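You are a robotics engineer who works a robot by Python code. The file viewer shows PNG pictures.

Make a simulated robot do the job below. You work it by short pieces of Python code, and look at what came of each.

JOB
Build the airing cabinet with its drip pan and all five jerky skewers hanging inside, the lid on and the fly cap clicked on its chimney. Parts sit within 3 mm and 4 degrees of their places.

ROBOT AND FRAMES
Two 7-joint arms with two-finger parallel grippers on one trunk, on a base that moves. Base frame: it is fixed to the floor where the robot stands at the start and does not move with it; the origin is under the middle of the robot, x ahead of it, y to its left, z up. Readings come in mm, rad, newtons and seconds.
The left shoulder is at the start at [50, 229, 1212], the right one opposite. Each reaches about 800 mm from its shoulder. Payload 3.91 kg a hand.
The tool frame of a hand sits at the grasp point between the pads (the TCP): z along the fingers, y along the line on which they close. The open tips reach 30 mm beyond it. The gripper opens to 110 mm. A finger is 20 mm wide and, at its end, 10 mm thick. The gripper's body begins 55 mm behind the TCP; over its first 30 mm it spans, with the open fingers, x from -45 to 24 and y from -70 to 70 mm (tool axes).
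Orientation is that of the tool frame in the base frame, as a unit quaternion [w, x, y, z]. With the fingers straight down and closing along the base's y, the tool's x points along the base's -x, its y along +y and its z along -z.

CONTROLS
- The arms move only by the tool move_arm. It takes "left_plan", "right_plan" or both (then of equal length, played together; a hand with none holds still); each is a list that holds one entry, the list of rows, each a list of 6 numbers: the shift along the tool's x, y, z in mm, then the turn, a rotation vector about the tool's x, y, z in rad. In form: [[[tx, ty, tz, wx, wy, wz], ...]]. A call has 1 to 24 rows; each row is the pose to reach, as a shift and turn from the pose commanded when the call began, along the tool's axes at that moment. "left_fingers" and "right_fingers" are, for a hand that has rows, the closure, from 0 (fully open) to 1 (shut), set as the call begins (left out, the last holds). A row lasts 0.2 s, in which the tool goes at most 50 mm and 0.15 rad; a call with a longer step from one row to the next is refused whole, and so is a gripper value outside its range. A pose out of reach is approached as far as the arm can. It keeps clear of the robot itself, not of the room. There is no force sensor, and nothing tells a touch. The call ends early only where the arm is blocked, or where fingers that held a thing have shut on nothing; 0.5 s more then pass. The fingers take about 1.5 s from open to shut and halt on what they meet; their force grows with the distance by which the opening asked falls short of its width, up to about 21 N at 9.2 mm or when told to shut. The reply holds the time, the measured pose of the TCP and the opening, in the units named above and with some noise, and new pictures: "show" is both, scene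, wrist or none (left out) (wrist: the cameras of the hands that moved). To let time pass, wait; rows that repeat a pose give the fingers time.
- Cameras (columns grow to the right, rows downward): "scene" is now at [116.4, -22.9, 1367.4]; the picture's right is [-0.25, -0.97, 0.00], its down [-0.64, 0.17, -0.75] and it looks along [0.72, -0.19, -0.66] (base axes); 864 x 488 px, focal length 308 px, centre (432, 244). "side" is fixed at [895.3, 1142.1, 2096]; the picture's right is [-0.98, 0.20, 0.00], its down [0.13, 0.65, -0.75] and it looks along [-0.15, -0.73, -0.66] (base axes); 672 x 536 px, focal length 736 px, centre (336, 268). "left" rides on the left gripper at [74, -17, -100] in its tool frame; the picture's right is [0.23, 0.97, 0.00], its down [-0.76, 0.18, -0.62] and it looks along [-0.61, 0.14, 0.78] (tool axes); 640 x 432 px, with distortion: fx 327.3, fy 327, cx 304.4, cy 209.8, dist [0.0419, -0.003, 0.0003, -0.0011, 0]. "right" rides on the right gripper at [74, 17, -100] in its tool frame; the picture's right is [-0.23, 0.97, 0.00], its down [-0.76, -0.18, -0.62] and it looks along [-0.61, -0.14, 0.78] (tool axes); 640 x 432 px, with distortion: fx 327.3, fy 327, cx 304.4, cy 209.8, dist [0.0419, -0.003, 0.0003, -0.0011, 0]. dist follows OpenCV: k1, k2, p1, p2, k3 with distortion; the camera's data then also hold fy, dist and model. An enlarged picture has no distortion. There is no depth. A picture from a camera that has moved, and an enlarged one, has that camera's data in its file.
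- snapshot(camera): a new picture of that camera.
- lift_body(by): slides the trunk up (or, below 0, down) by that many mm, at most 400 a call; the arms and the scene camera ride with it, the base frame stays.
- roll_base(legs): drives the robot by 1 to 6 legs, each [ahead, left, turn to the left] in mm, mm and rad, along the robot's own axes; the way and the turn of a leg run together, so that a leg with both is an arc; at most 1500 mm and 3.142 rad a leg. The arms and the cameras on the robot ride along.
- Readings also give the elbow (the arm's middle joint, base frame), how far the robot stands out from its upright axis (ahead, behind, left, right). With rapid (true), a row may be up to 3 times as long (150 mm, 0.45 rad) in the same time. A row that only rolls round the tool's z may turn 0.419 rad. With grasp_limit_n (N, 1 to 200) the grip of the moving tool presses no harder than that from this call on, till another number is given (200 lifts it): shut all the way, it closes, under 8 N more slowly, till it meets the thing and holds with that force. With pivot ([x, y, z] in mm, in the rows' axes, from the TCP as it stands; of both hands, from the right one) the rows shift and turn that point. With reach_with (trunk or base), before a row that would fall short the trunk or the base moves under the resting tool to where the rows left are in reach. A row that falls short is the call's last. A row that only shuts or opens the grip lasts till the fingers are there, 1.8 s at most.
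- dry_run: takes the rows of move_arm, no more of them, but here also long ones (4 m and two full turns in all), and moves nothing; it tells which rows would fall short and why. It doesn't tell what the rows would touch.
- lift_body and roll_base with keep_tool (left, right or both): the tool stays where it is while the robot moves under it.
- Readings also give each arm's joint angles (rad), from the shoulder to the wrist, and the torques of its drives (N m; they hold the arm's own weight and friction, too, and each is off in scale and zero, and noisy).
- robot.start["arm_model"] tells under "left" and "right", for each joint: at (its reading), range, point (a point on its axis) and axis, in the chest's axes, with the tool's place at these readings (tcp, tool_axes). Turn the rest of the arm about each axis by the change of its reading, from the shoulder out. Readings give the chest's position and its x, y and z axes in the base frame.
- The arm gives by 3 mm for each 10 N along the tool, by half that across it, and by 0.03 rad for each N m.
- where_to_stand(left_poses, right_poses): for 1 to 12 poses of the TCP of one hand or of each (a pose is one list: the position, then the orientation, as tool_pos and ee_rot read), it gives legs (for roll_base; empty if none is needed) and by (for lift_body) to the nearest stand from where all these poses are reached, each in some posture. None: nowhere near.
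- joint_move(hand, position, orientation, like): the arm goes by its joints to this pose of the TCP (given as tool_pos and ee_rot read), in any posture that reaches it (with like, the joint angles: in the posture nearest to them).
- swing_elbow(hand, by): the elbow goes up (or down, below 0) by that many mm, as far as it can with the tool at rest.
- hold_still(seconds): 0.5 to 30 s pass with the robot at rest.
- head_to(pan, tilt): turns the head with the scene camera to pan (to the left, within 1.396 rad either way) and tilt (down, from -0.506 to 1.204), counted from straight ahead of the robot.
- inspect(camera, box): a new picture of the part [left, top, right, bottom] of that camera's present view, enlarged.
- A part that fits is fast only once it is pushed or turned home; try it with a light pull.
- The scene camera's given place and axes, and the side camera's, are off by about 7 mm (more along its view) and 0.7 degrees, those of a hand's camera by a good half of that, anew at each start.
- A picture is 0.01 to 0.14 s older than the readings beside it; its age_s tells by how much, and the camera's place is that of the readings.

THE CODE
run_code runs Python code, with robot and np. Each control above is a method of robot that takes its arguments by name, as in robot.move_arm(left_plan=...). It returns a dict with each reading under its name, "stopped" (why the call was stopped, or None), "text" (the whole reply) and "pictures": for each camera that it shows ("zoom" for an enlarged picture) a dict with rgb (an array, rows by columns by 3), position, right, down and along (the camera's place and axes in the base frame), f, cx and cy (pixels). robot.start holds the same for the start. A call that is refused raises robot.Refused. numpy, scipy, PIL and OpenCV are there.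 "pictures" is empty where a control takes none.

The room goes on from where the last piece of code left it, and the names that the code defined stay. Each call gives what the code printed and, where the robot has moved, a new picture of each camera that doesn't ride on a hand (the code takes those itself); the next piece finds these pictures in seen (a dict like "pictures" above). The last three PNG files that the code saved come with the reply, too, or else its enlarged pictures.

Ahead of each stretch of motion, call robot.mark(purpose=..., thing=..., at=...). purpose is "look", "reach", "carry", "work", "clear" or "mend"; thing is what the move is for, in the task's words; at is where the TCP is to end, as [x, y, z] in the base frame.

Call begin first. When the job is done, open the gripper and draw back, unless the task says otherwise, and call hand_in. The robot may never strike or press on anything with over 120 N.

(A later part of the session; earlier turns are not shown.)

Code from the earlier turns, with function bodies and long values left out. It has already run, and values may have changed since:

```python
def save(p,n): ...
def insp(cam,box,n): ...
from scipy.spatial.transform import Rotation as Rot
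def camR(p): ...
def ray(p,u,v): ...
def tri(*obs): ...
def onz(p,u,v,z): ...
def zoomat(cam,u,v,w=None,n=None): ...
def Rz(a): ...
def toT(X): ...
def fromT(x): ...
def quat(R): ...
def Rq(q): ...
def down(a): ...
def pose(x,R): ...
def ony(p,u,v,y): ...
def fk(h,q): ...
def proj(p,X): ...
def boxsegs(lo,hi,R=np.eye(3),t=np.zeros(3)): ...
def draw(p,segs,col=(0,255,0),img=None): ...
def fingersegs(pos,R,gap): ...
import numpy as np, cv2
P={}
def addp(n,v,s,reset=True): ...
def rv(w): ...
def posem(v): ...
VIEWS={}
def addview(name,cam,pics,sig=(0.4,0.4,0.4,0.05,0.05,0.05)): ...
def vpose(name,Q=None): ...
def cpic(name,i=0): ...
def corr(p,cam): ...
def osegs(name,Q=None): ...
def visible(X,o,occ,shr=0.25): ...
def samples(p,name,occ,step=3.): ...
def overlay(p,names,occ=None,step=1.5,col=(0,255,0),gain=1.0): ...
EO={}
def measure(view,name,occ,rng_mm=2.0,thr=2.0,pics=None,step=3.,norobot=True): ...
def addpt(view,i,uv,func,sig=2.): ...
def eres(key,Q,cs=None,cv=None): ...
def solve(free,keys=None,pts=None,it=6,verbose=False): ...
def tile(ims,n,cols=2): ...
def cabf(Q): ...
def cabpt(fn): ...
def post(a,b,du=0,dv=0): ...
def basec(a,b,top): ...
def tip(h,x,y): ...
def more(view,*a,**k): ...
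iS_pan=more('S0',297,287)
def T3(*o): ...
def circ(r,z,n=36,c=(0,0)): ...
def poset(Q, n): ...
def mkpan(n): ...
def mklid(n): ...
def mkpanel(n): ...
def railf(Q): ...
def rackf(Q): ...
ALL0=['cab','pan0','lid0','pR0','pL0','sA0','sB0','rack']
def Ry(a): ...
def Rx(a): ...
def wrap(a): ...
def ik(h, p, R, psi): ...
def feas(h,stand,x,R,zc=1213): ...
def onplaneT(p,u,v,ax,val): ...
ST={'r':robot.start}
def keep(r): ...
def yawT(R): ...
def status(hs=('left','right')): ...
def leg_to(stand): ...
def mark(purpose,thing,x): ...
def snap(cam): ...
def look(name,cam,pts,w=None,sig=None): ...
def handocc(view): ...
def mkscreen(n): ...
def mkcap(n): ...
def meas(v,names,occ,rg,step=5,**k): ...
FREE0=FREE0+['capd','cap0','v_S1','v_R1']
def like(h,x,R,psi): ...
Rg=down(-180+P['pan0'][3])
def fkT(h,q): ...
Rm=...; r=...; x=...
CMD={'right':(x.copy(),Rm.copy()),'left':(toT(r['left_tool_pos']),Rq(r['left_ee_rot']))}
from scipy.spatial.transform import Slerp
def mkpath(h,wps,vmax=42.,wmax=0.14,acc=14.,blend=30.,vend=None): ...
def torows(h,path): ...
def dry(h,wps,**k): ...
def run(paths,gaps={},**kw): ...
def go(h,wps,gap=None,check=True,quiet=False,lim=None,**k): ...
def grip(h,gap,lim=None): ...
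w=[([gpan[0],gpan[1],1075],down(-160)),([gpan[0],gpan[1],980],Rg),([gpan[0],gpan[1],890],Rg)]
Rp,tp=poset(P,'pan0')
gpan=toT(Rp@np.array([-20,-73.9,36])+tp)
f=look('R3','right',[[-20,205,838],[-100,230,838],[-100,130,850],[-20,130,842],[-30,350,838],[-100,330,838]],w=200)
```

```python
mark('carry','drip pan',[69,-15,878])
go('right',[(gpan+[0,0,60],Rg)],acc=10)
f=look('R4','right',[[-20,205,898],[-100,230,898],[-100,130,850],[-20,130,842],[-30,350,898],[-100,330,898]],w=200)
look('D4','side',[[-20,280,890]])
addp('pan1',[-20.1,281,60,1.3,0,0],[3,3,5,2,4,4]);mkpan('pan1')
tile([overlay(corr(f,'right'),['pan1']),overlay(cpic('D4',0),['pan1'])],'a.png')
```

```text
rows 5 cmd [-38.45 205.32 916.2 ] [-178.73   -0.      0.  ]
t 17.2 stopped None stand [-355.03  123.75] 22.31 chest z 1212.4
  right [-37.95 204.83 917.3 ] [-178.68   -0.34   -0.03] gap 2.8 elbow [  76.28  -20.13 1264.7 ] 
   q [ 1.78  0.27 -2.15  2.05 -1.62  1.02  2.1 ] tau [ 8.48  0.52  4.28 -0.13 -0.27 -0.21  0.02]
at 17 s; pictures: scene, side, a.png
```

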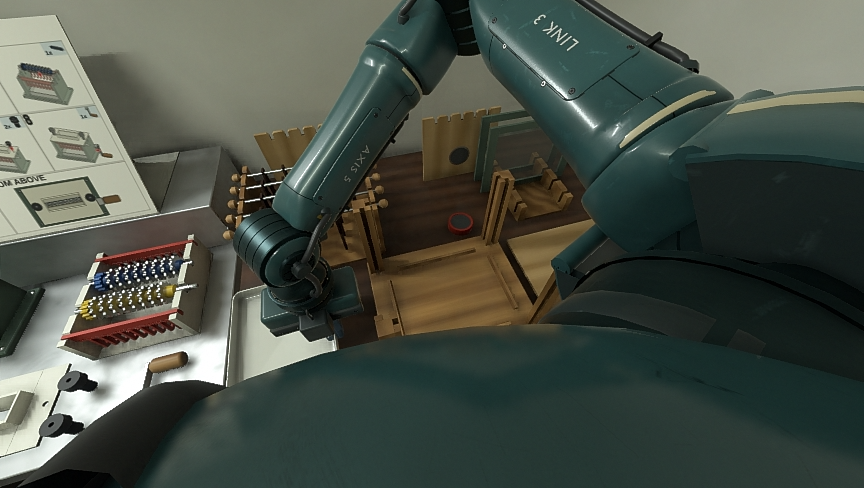

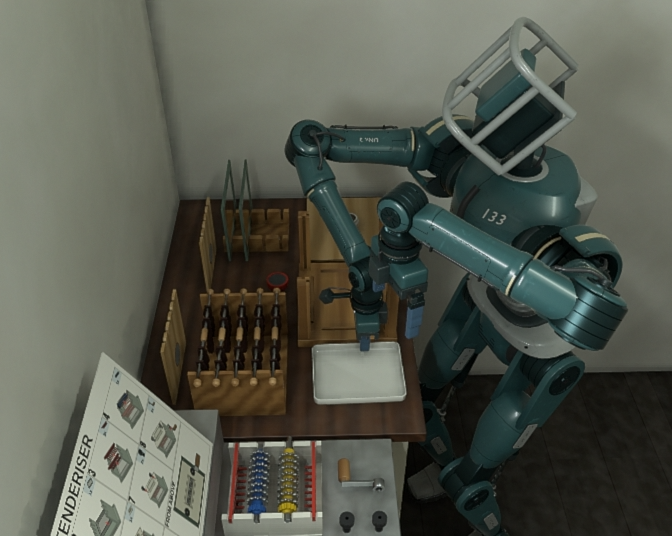

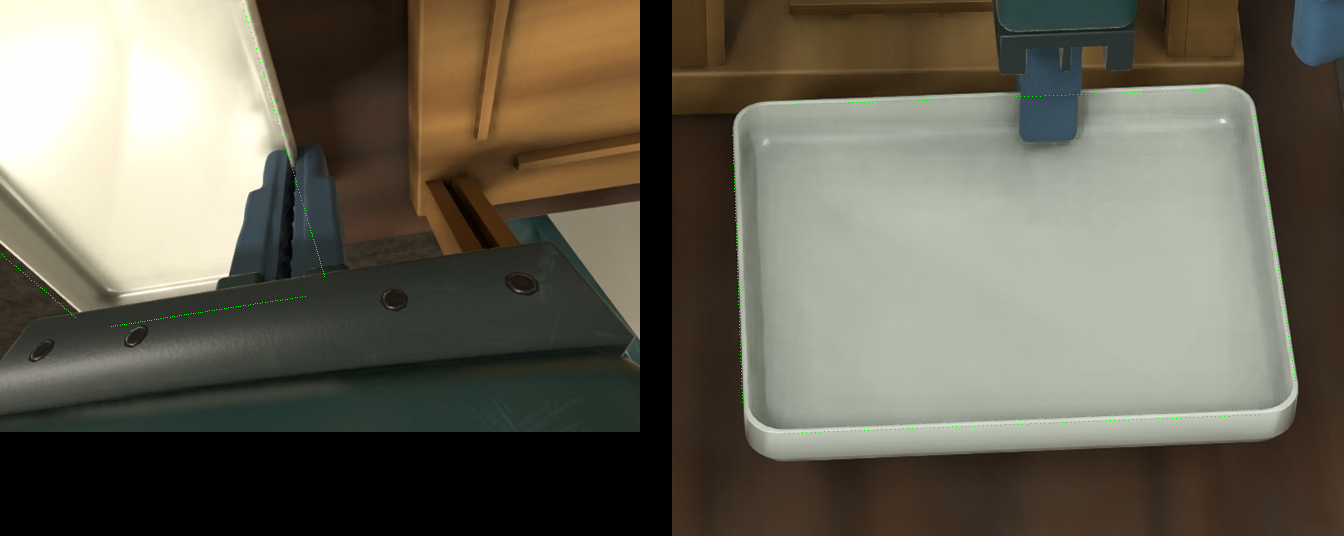

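```python
def fit(obj,views,occ,ref=('cab',),rgs=(3,1.5,1.0),step=2,show=True):
    vs=['v_'+v for v in views if VIEWS[v]['cam']!='side']
    for rg in rgs:
        for v in views:
            meas(v,[obj],occ,rg,step=step)
            if ref: meas(v,list(ref),occ,min(rg,2),step=max(step,3))
        solve([obj]+vs,keys=[(v,n) for v in views for n in [obj]+list(ref)],pts=[],it=4,verbose=show and rg==rgs[-1])
fit('pan1',['R4','D4'],['cab'])
print('fk',fkT('right',ST['r']['right_joint angles'])[0])
def target_for(h,obj,goal,useR=True):
    # commanded pose that brings the held obj from its fitted pose to goal (x,y,z above table,yaw)
    Ro,to=poset(P,obj);g=np.array(goal,float);g[2]+=P['cab'][2];Rg_,tg=posem(g)
    dR=Rg_@Ro.T
    if not useR: dR=Rz(np.arctan2(dR[1,0]-dR[0,1],dR[0,0]+dR[1,1]))
    p,R=CMD[h];return toT(tg+dR@(fromT(p)-to)),dR@R
cx,cy=P['cab'][:2];FL=P['cabd'][5]
xp,Rpl=target_for('right','pan1',[cx,cy,FL,90],useR=False);print(xp,yawT(Rpl))
w=[(gpan+[0,0,225],Rg),(np.r_[xp[:2],1085],Rpl),(xp+[0,0,22],Rpl)]
print(dry('right',w,blend=25))
```

```text
pan1 [-20.44 280.01  61.4    1.37  -0.21   0.14] +- [0.09 0.2  0.23 0.11 0.09 0.18]
v_R4 [-0.62  0.23  0.37 -0.    0.04 -0.03] +- [0.27 0.16 0.32 0.04 0.05 0.04]
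('R4', 'pan1') 20 med mm 0.09; ('R4', 'cab') 227 med mm 0.11; ('D4', 'pan1') 230 med mm 0.03; ('D4', 'cab') 217 med mm 0.19; 
fk [-38.07 204.49 916.34]
[ 68.94 -14.4  876.71] [-90.09  -0.     0.  ]
(23, 'every row is in reach')
at 17 s; pictures: scene, side
```

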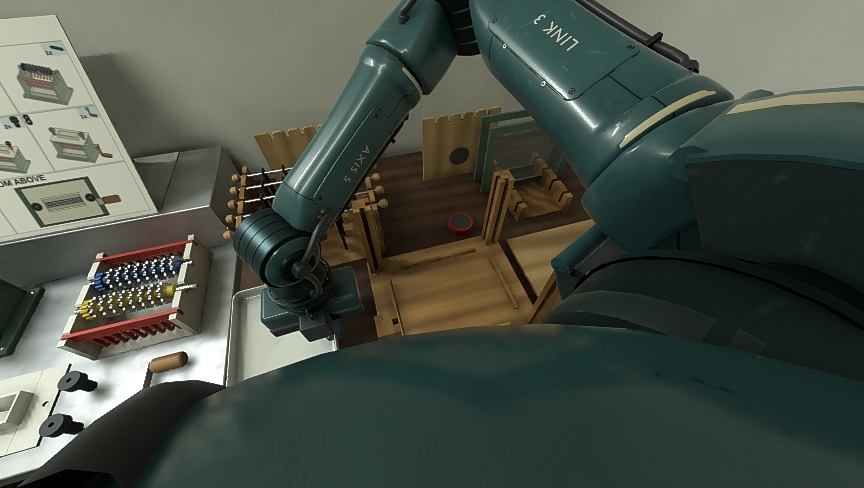

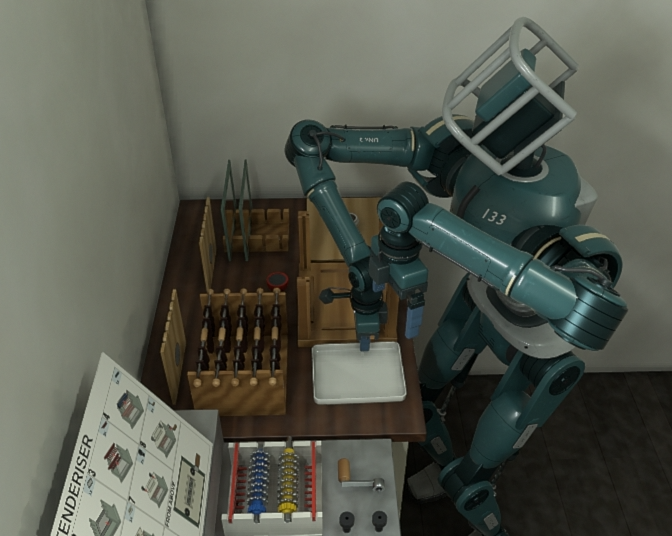

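```python
go('right',w,blend=25,acc=12)
pts=[[-5,-90,880],[-80,0,880],[60,0,880],[-80,-90,880],[70,-100,880],[-5,90,880]]
f=look('R5','right',pts,w=220);look('S5','scene',[[40,60,880],[40,-60,880],[-40,60,880]]);look('D5','side',[[-5,5,880],[-5,100,880]])
addp('pan2',[cx,cy,FL+22,90,0,0],[3,3,3,2,2,2]);mkpan('pan2')
fit('pan2',['R5','S5','D5'],['cab'])
tile([overlay(corr(f,'right'),['pan2']),overlay(cpic('D5',0),['pan2']),overlay(cpic('S5',0),['pan2']),overlay(cpic('R5',2),['pan2'])],'a.png')
a=cpic('R2',3);b=cpic('R4',3);tile([a['rgb'],b['rgb'],cpic('R2',2)['rgb'],cpic('R1',4)['rgb']],'b.png')
```

```text
rows 23 cmd [ 68.94 -14.4  898.71] [-90.09  -0.     0.  ]
t 22.3 stopped None stand [-355.03  123.75] 22.31 chest z 1212.4
  right [ 70.05 -14.51 897.8 ] [-90.28   0.07   0.09] gap 0.0 elbow [   8.46 -279.77 1213.8 ] 
   q [ 1.67  1.18 -2.15  2.15 -1.81  1.15 -0.16] tau [ 6.33 -0.35  4.24  1.1   0.    0.16  0.03]
pan2 [-6.25  6.55 45.14 90.1  -0.06 -0.83] +- [0.17 0.14 0.37 0.16 0.28 0.22]
v_R5 [-0.56  0.29 -0.14  0.02  0.02 -0.03] +- [0.2  0.22 0.24 0.05 0.04 0.04]
v_S5 [ 0.37  0.17  0.17 -0.    0.01  0.  ] +- [0.21 0.19 0.23 0.02 0.03 0.02]
('R5', 'pan2') 1 med mm 0.11; ('R5', 'cab') 142 med mm 0.15; ('S5', 'pan2') 141 med mm 0.33; ('S5', 'cab') 819 med mm 0.09; ('D5', 'pan2') 111 med mm 0.04; ('D5', 'cab') 1846 med mm 0.14;
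at 22 s; pictures: scene, side, a.png, b.png
```

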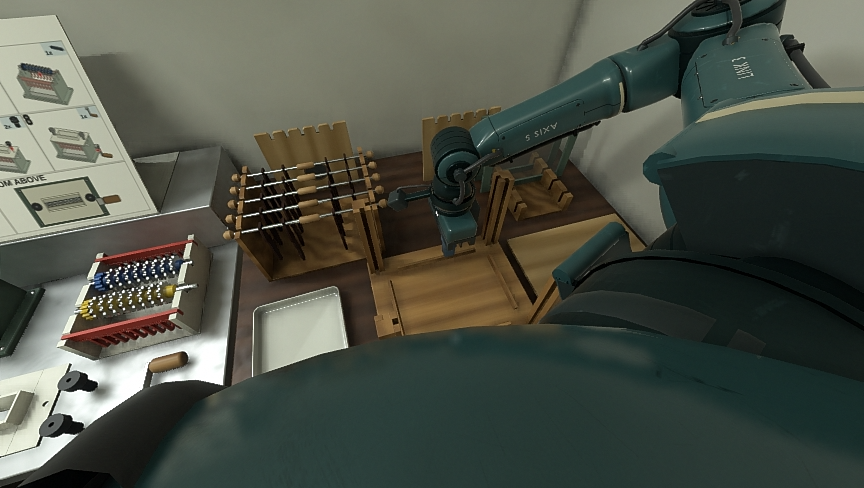

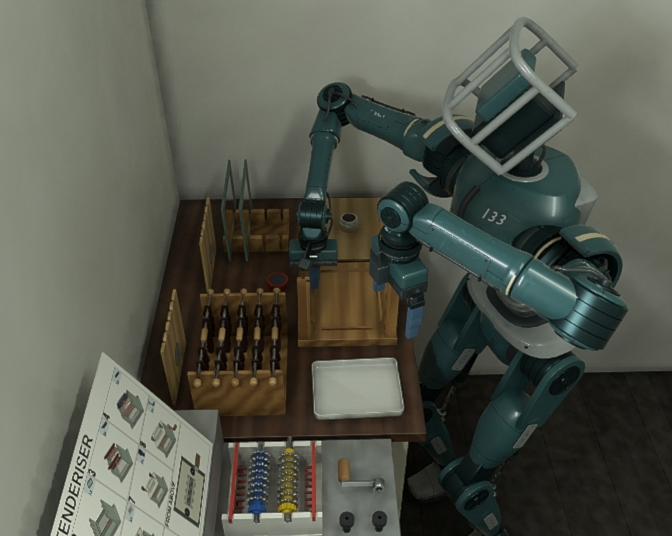

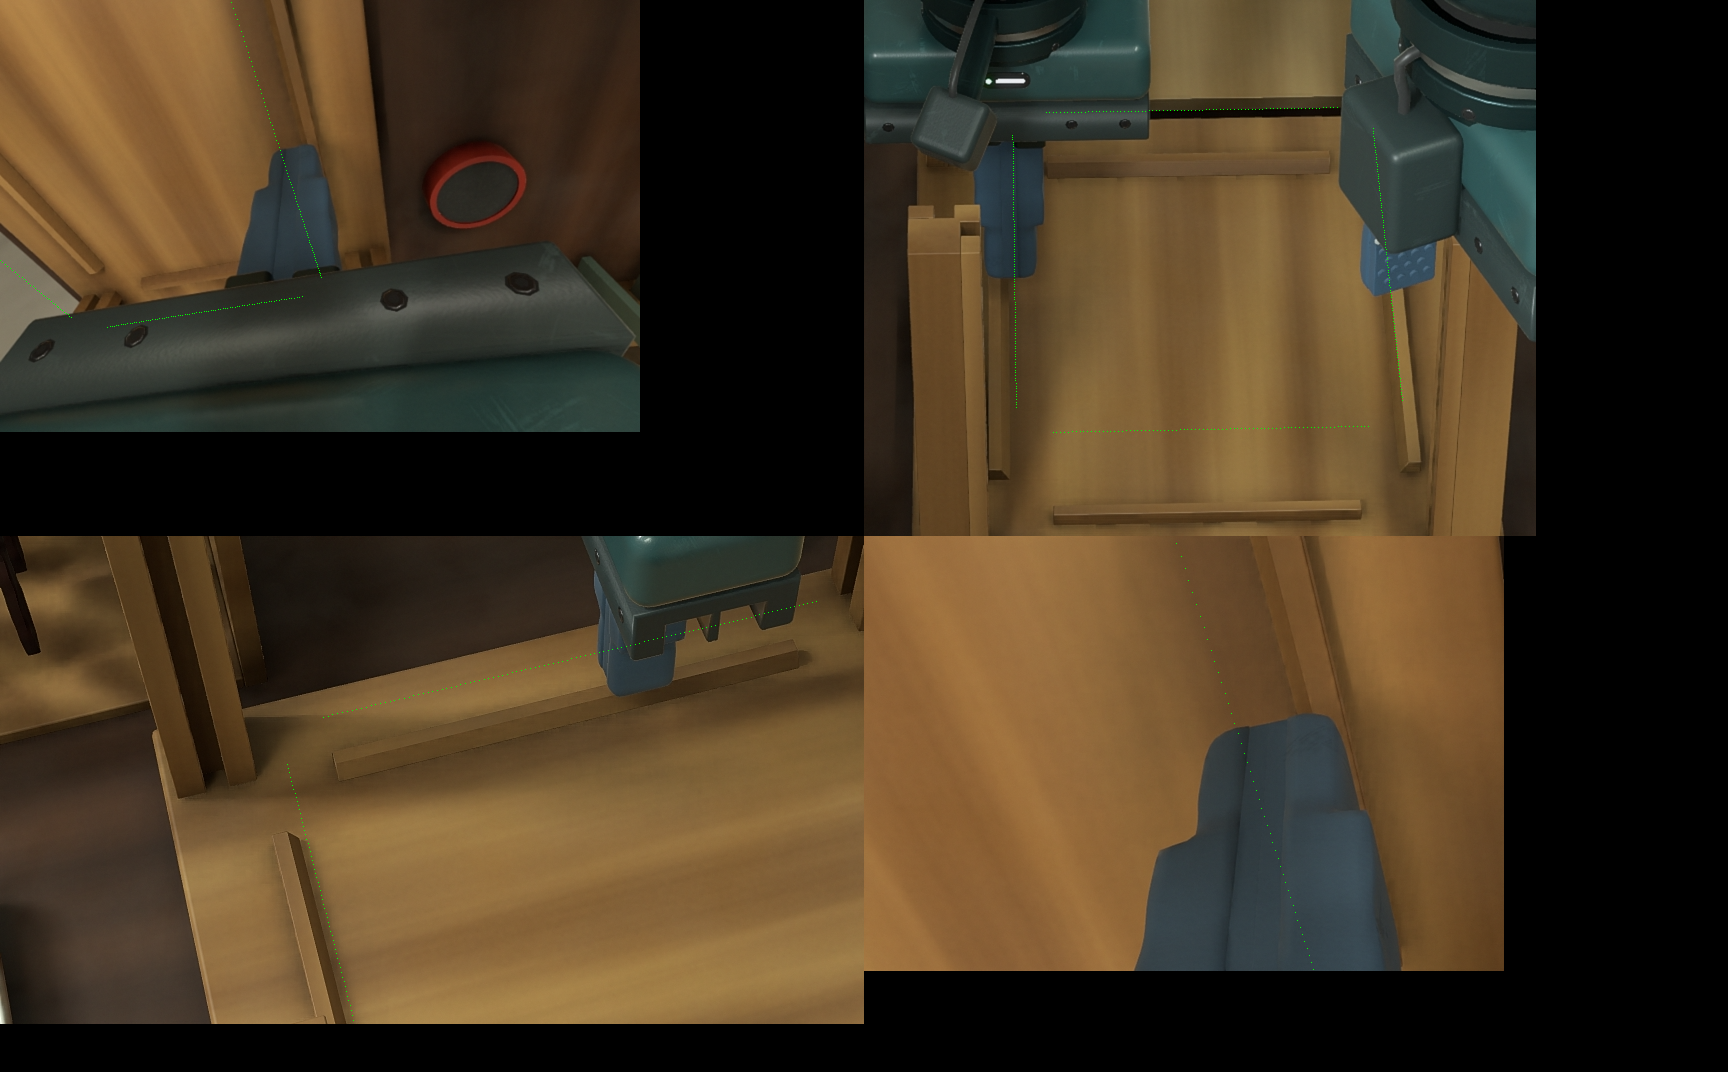

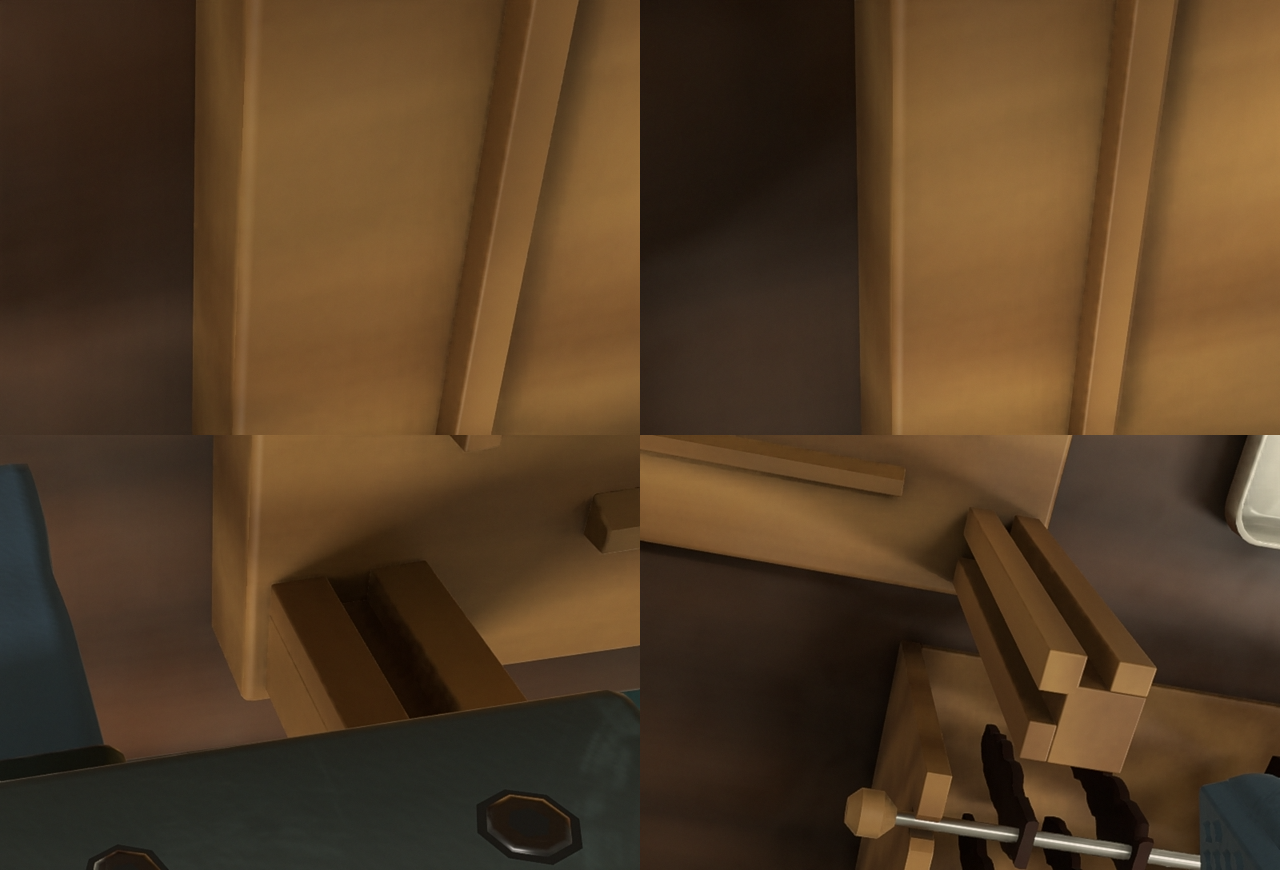

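```python
for k in [k for k in EO if k[1]=='pan2']: EO.pop(k)
look('S6','scene',[[20,280,838]]);look('D6','side',[[-20,280,838]]);f=look('L6','left',[[60,280,838],[50,340,838]],w=200)
addp('pan3',[-20,273,0,1.5],[8,8,0,3]);mkpan('pan3')
fit('pan3',['S6','D6','L6'],['cab'],rgs=(4,2,1))
tile([overlay(cpic('S6',0),['pan3']),overlay(cpic('D6',0),['pan3'])],'a.png')
print(ST['r']['text'])
tile([cpic('R3',0)['rgb'],cpic('R4',0)['rgb'],cpic('R3',5)['rgb'],cpic('R4',5)['rgb']],'b.png')
```

```text
pan3 [-19.66 273.1    0.     1.93] +- [0.09 0.1  0.07]
v_S6 [ 0.1   0.03  0.07  0.01 -0.02 -0.  ] +- [0.34 0.32 0.34 0.04 0.03 0.04]
v_L6 [ 0.54 -0.37  0.26 -0.06 -0.09  0.01] +- [0.32 0.31 0.39 0.03 0.03 0.05]
('S6', 'pan3') 135 med mm 0.01; ('D6', 'pan3') 240 med mm 0.10; ('D6', 'cab') 59 med mm 0.28; ('L6', 'pan3') 190 med mm 0.03; 
t: 22.3
left_tool_pos: [619.8, 300.7, 1244.3]
left_ee_rot: [0.0, -0.11, 0.994, 0.0]
left_finger_gap: 110.0
left_joint angles: [2.353, 0.726, -1.812, 1.831, -0.942, 1.71, -2.063]
left_joint torques: [9.59, -2.45, 4.39, -2.92, 0.32, -0.12, 0.01]
left_elbow: [410.4, 513.5, 1378.5]
right_tool_pos: [682.1, -152.5, 897.8]
right_ee_rot: [-0.001, 0.766, 0.643, 0.0]
right_finger_gap: 0.0
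right_joint angles: [1.672, 1.178, -2.147, 2.154, -1.815, 1.152, -0.161]
right_joint torques: [6.33, -0.35, 4.24, 1.1, 0.0, 0.16, 0.03]
right_elbow: [576.7, -403.6, 1213.8]
right joints allow a turn about the tool's z of: [3.142, -2.793]
trunk travel left (down, up): [-432.0, 71.0]
robot x, y, heading: [286.4, 55.4, 0.22]
stands out: [427.0, 295.0, 486.0, 578.0]
chest position: [284.3, 53.4, 1212.4]
chest axes: [[0.976, 0.2178, 0.0001], [-0.2178, 0.976, 0.0], [0.0, 0.0, 1.0]]
head pan, tilt: [-0.679, 0.918]
at 22 s; pictures: a.png, b.png
```

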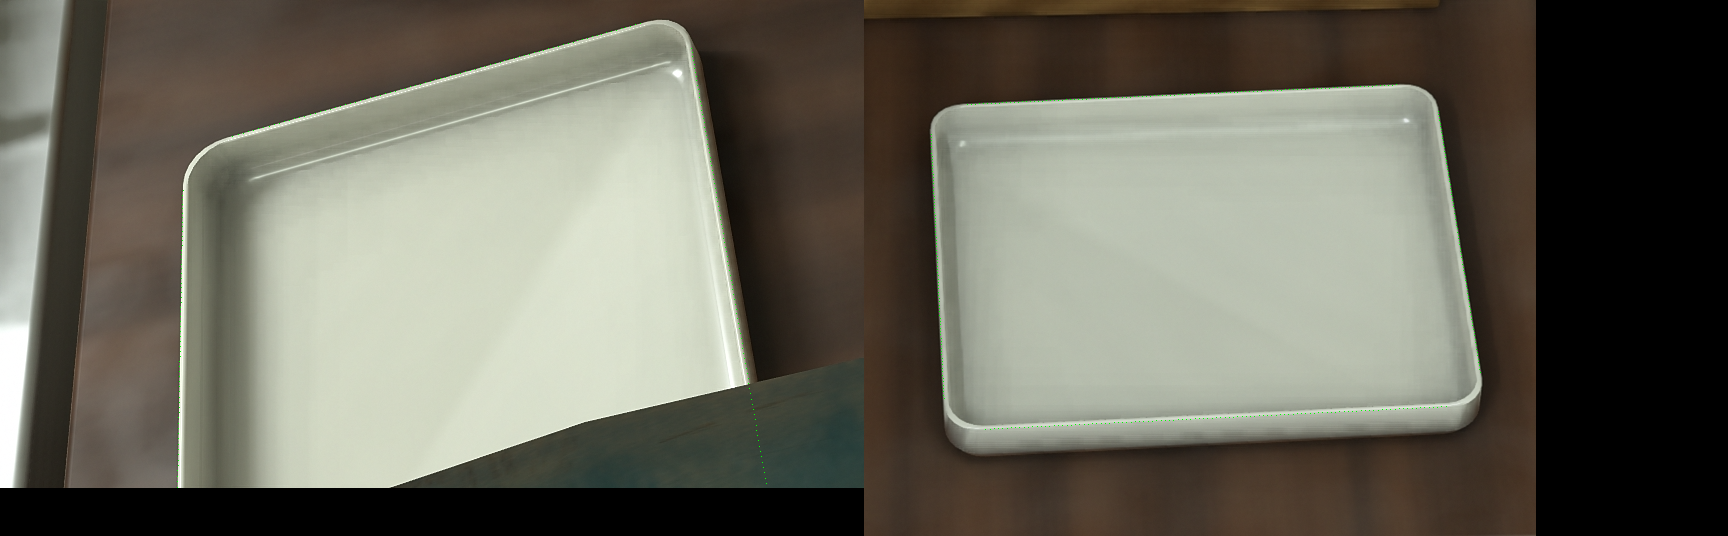

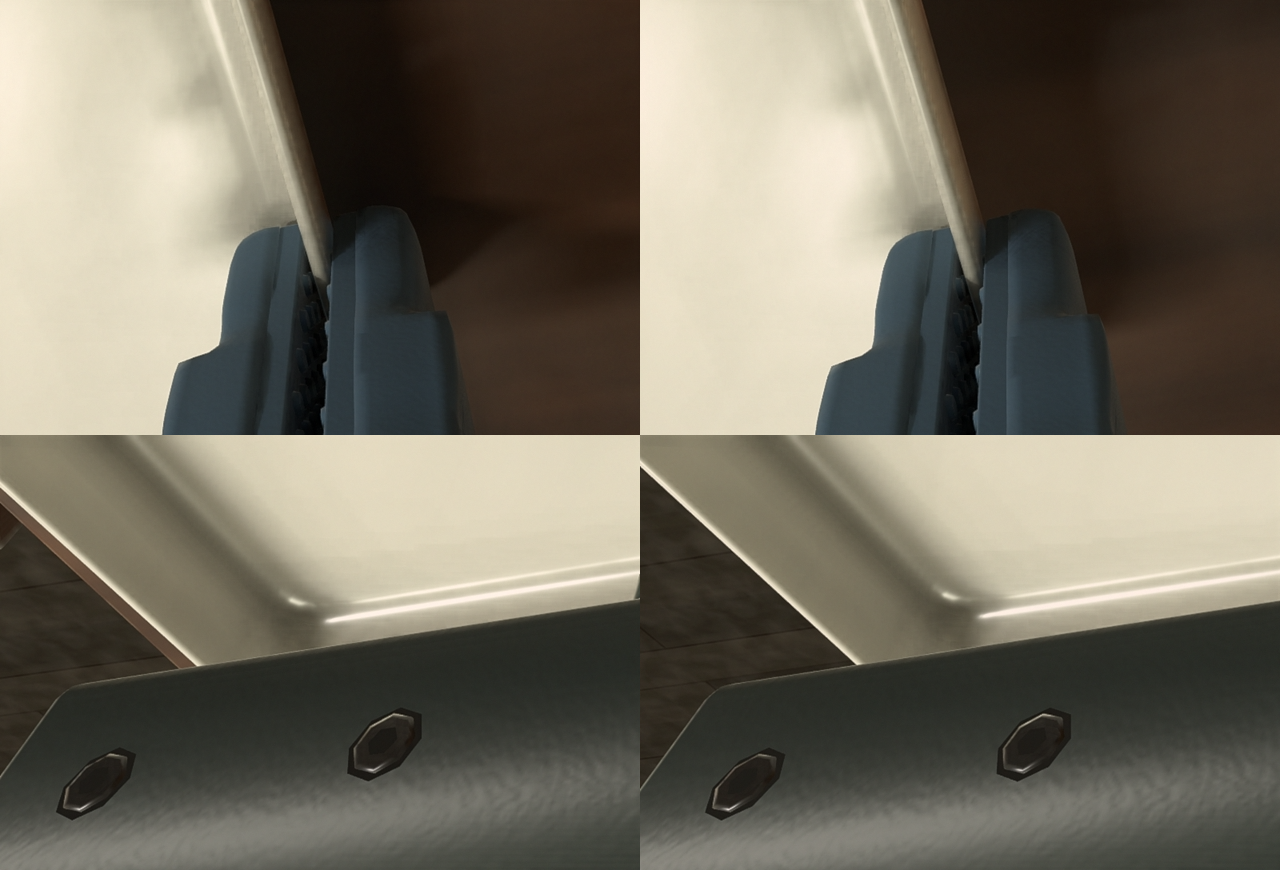

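```python
def crop(p,x0,y0,x1,y1,s=3,gain=1.): return cv2.resize(np.clip(p['rgb'][y0:y1,x0:x1]*gain,0,255).astype(np.uint8),None,fx=s,fy=s,interpolation=cv2.INTER_CUBIC)
tile([crop(cpic('R4',0),200,130,440,330,gain=1.1),crop(cpic('S0',iS_pan),140,330,380,488),crop(cpic('D6',0),40,340,280,480),crop(cpic('R2',1),300,80,540,280)],'a.png')
for v in ('R2','R3','R4','R5'):
    r=VIEWS[v]['r'];R=Rq(r['right_ee_rot']);print(v,R.T@(VIEWS[v]['pos']-r['right_tool_pos']),toT(VIEWS[v]['pos']),r['right_joint angles'],r['right_joint torques'])
```

```text
R2 [ 74.03  16.09 -99.9 ] [ 35.84 190.36 989.8 ] [1.887, 0.119, -2.36, 2.018, -1.571, 0.77, 2.135] [8.31, 0.78, 3.29, -0.37, -0.12, -0.01, 0.02]
R3 [ 74.69  17.81 -99.6 ] [ 36.72 191.73 955.6 ] [1.703, 0.18, -2.297, 1.958, -1.73, 0.874, 2.152] [8.62, 0.96, 3.89, 0.24, -0.11, 0.1, -0.01]
R4 [ 74.11  16.88 -98.77] [  36.46  190.26 1016.2 ] [1.785, 0.274, -2.154, 2.053, -1.62, 1.018, 2.096] [8.48, 0.52, 4.28, -0.13, -0.27, -0.21, 0.02]
R5 [  73.8    18.06 -100.93] [ 88.61  59.07 998.8 ] [1.672, 1.178, -2.147, 2.154, -1.815, 1.152, -0.161] [6.33, -0.35, 4.24, 1.1, 0.0, 0.16, 0.03]
at 22 s; pictures: a.png
```

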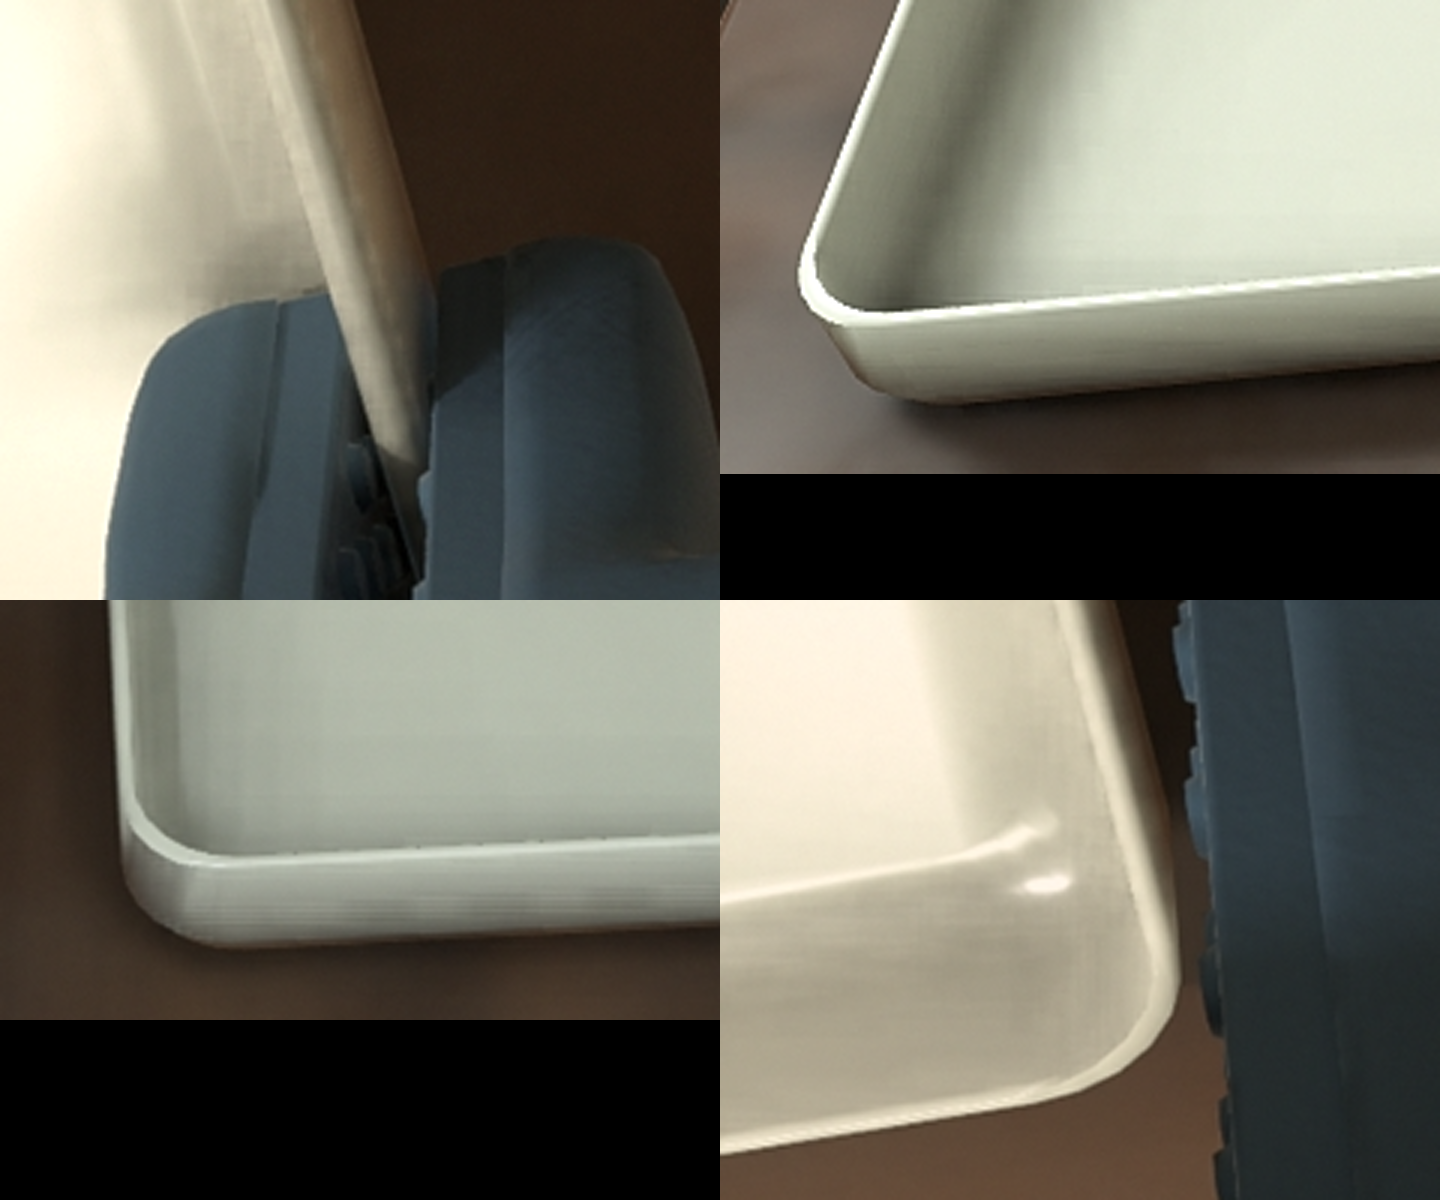

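```python
Rp,tp=poset(P,'pan3');gpan=toT(Rp@np.array([-8,-73.6,33.0])+tp);Rg=down(-180+P['pan3'][3]);print(gpan)
mark('mend','drip pan',gpan)
w=[(np.r_[CMD['right'][0][:2],1075],CMD['right'][1]),(np.r_[gpan[:2],1075],Rg),(gpan,Rg)]
go('right',w,gap=24,blend=25,vmax=48,wmax=.147,acc=(20,9))
r=robot.snapshot(camera='right')
f=look('R7','right',[gpan-[0,0,25]],w=130);p1=cpic('R7',0)
tile([overlay(p1,['pan3']),overlay(corr(zoomat('side',358,385),'side'),['pan3'])],'a.png')
```

```text
[-25.18 199.28 853.2 ]
rows 23 cmd [-25.18 199.28 853.2 ] [-178.07   -0.      0.  ]
t 27.1 stopped None stand [-355.03  123.75] 22.31 chest z 1212.7
  right [-26.66 200.47 854.3 ] [-178.32    0.01   -0.11] gap 24.1 elbow [  83.01  -20.3  1215.7 ] 
   q [ 1.62  0.28 -2.22  1.95 -1.78  0.97  2.08] tau [ 7.94  0.41  3.58  0.73 -0.26 -0.03  0.01]
at 27 s; pictures: scene, side, a.png
```

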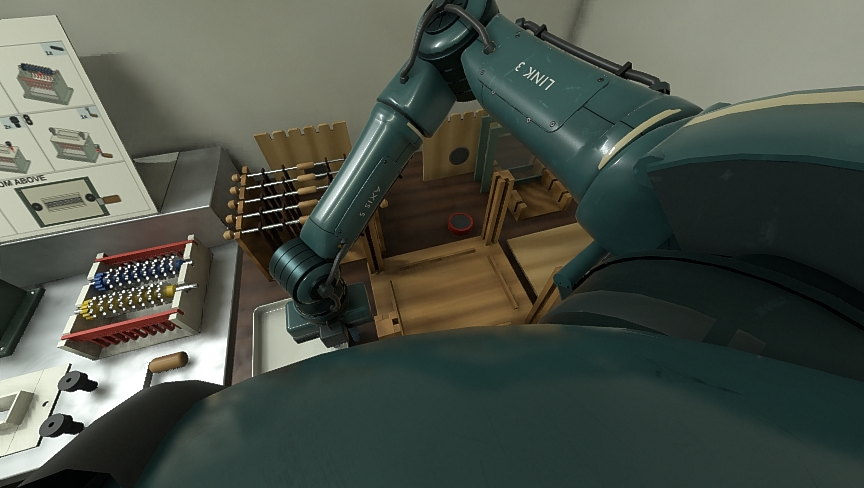

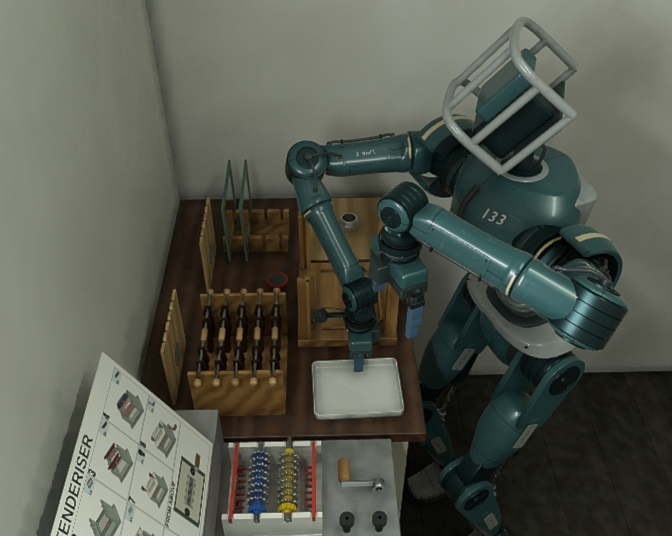

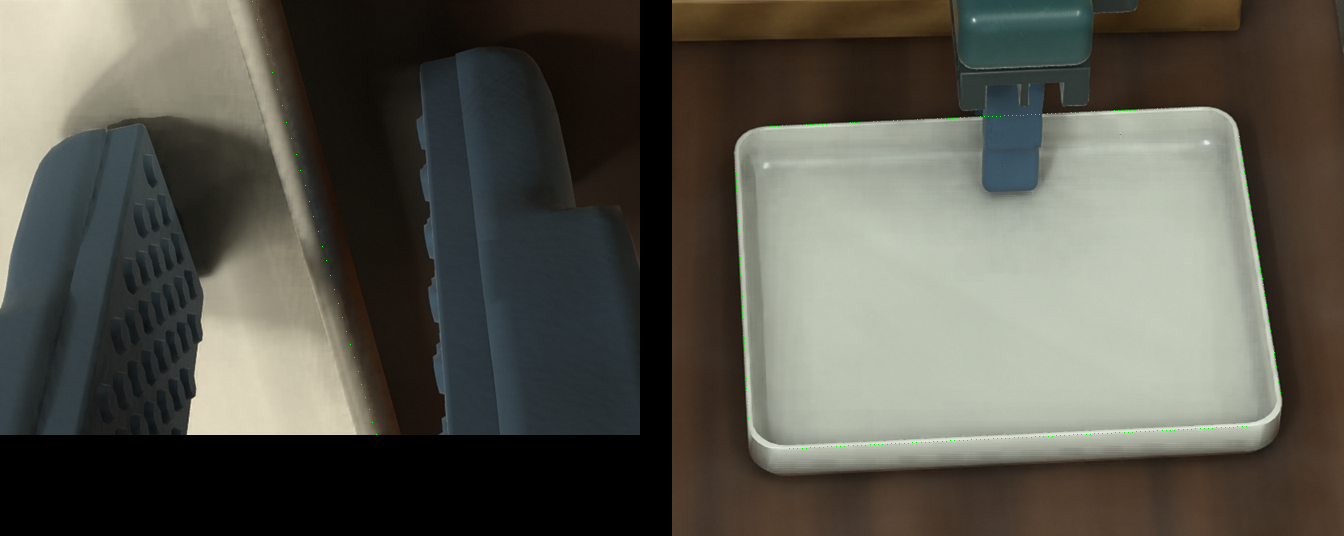

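```python
grip('right',0)
f=look('R8','right',[gpan-[0,0,25]],w=130);p1=cpic('R8',0)
p2=corr(zoomat('side',358,385),'side')
tile([overlay(p1,['pan3']),overlay(p2,['pan3']),overlay(corr(f,'right'),['pan3','cab'])],'a.png')
```

```text
t 28.1 stopped None stand [-355.03  123.75] 22.31 chest z 1212.6
  right [-24.6  198.49 854.  ] [-178.1     0.02   -0.23] gap 2.6 elbow [  79.65  -23.21 1216.2 ] 
   q [ 1.63  0.28 -2.22  1.95 -1.78  0.97  2.07] tau [ 7.83 -0.16  3.63  0.74 -0.09  0.01 -0.06]
at 28 s; pictures: scene, side, a.png
```

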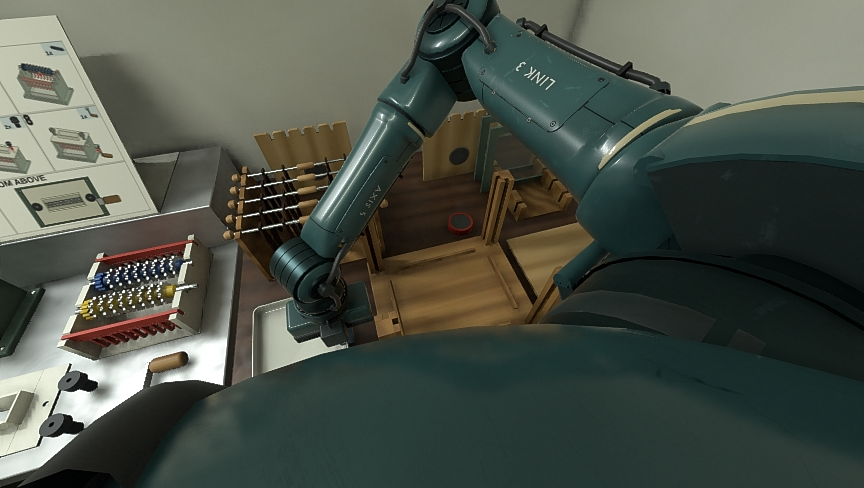

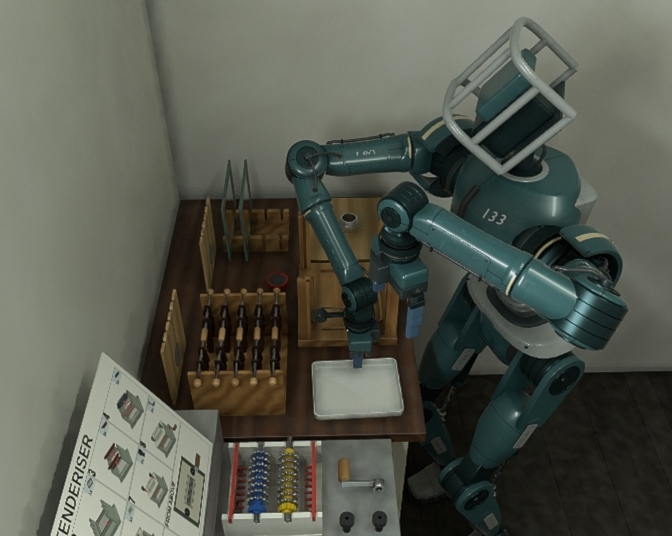

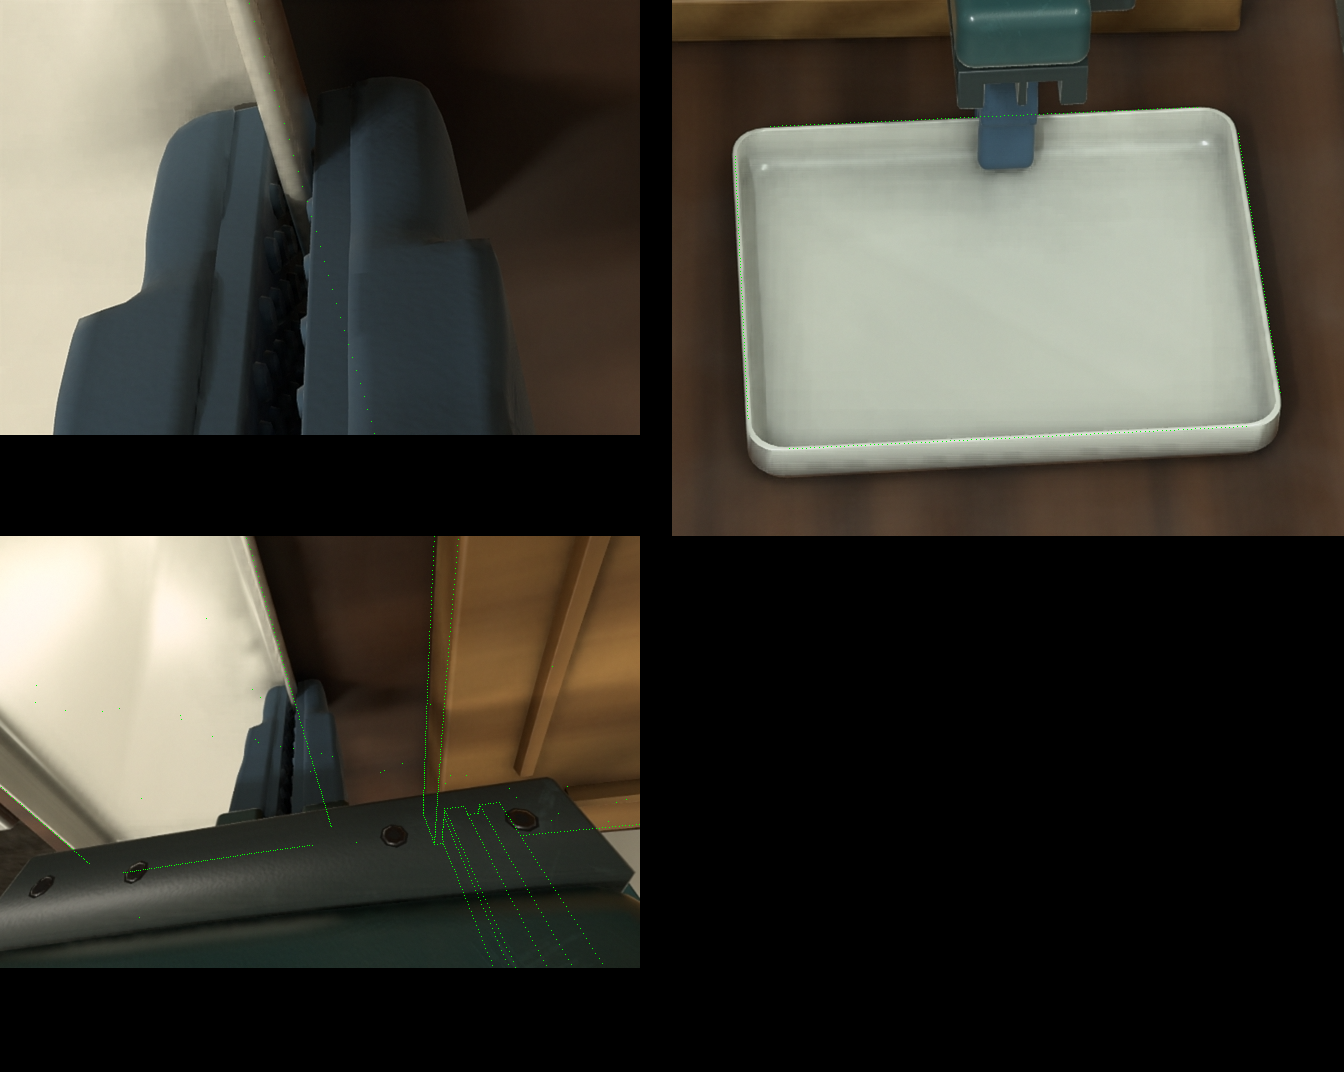

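```python
mark('carry','drip pan',[68,-3,878])
go('right',[(gpan+[0,0,212],Rg)],vmax=13,acc=3)
f=look('R9','right',[gpan+[0,0,187],gpan+[-70,130,195]],w=130)
look('D9','side',[[-20,273,1045]]);look('S9','scene',[[30,240,1050],[30,320,1050],[-60,240,1050]])
tile([cpic('R9',0)['rgb'],cpic('D9',0)['rgb'],f['rgb']],'a.png')
```

```text
rows 21 cmd [ -25.18  199.28 1065.2 ] [-178.07   -0.      0.  ]
t 32.6 stopped None stand [-355.03  123.75] 22.31 chest z 1211.9
  right [ -23.61  199.27 1066.  ] [-178.1    -0.23   -0.02] gap 2.6 elbow [  58.13  -75.38 1337.7 ] 
   q [ 2.04  0.43 -1.89  2.1  -1.25  1.28  1.9 ] tau [ 8.48  0.9   5.08 -1.71 -0.12 -0.03 -0.04]
at 33 s; pictures: scene, side, a.png
```

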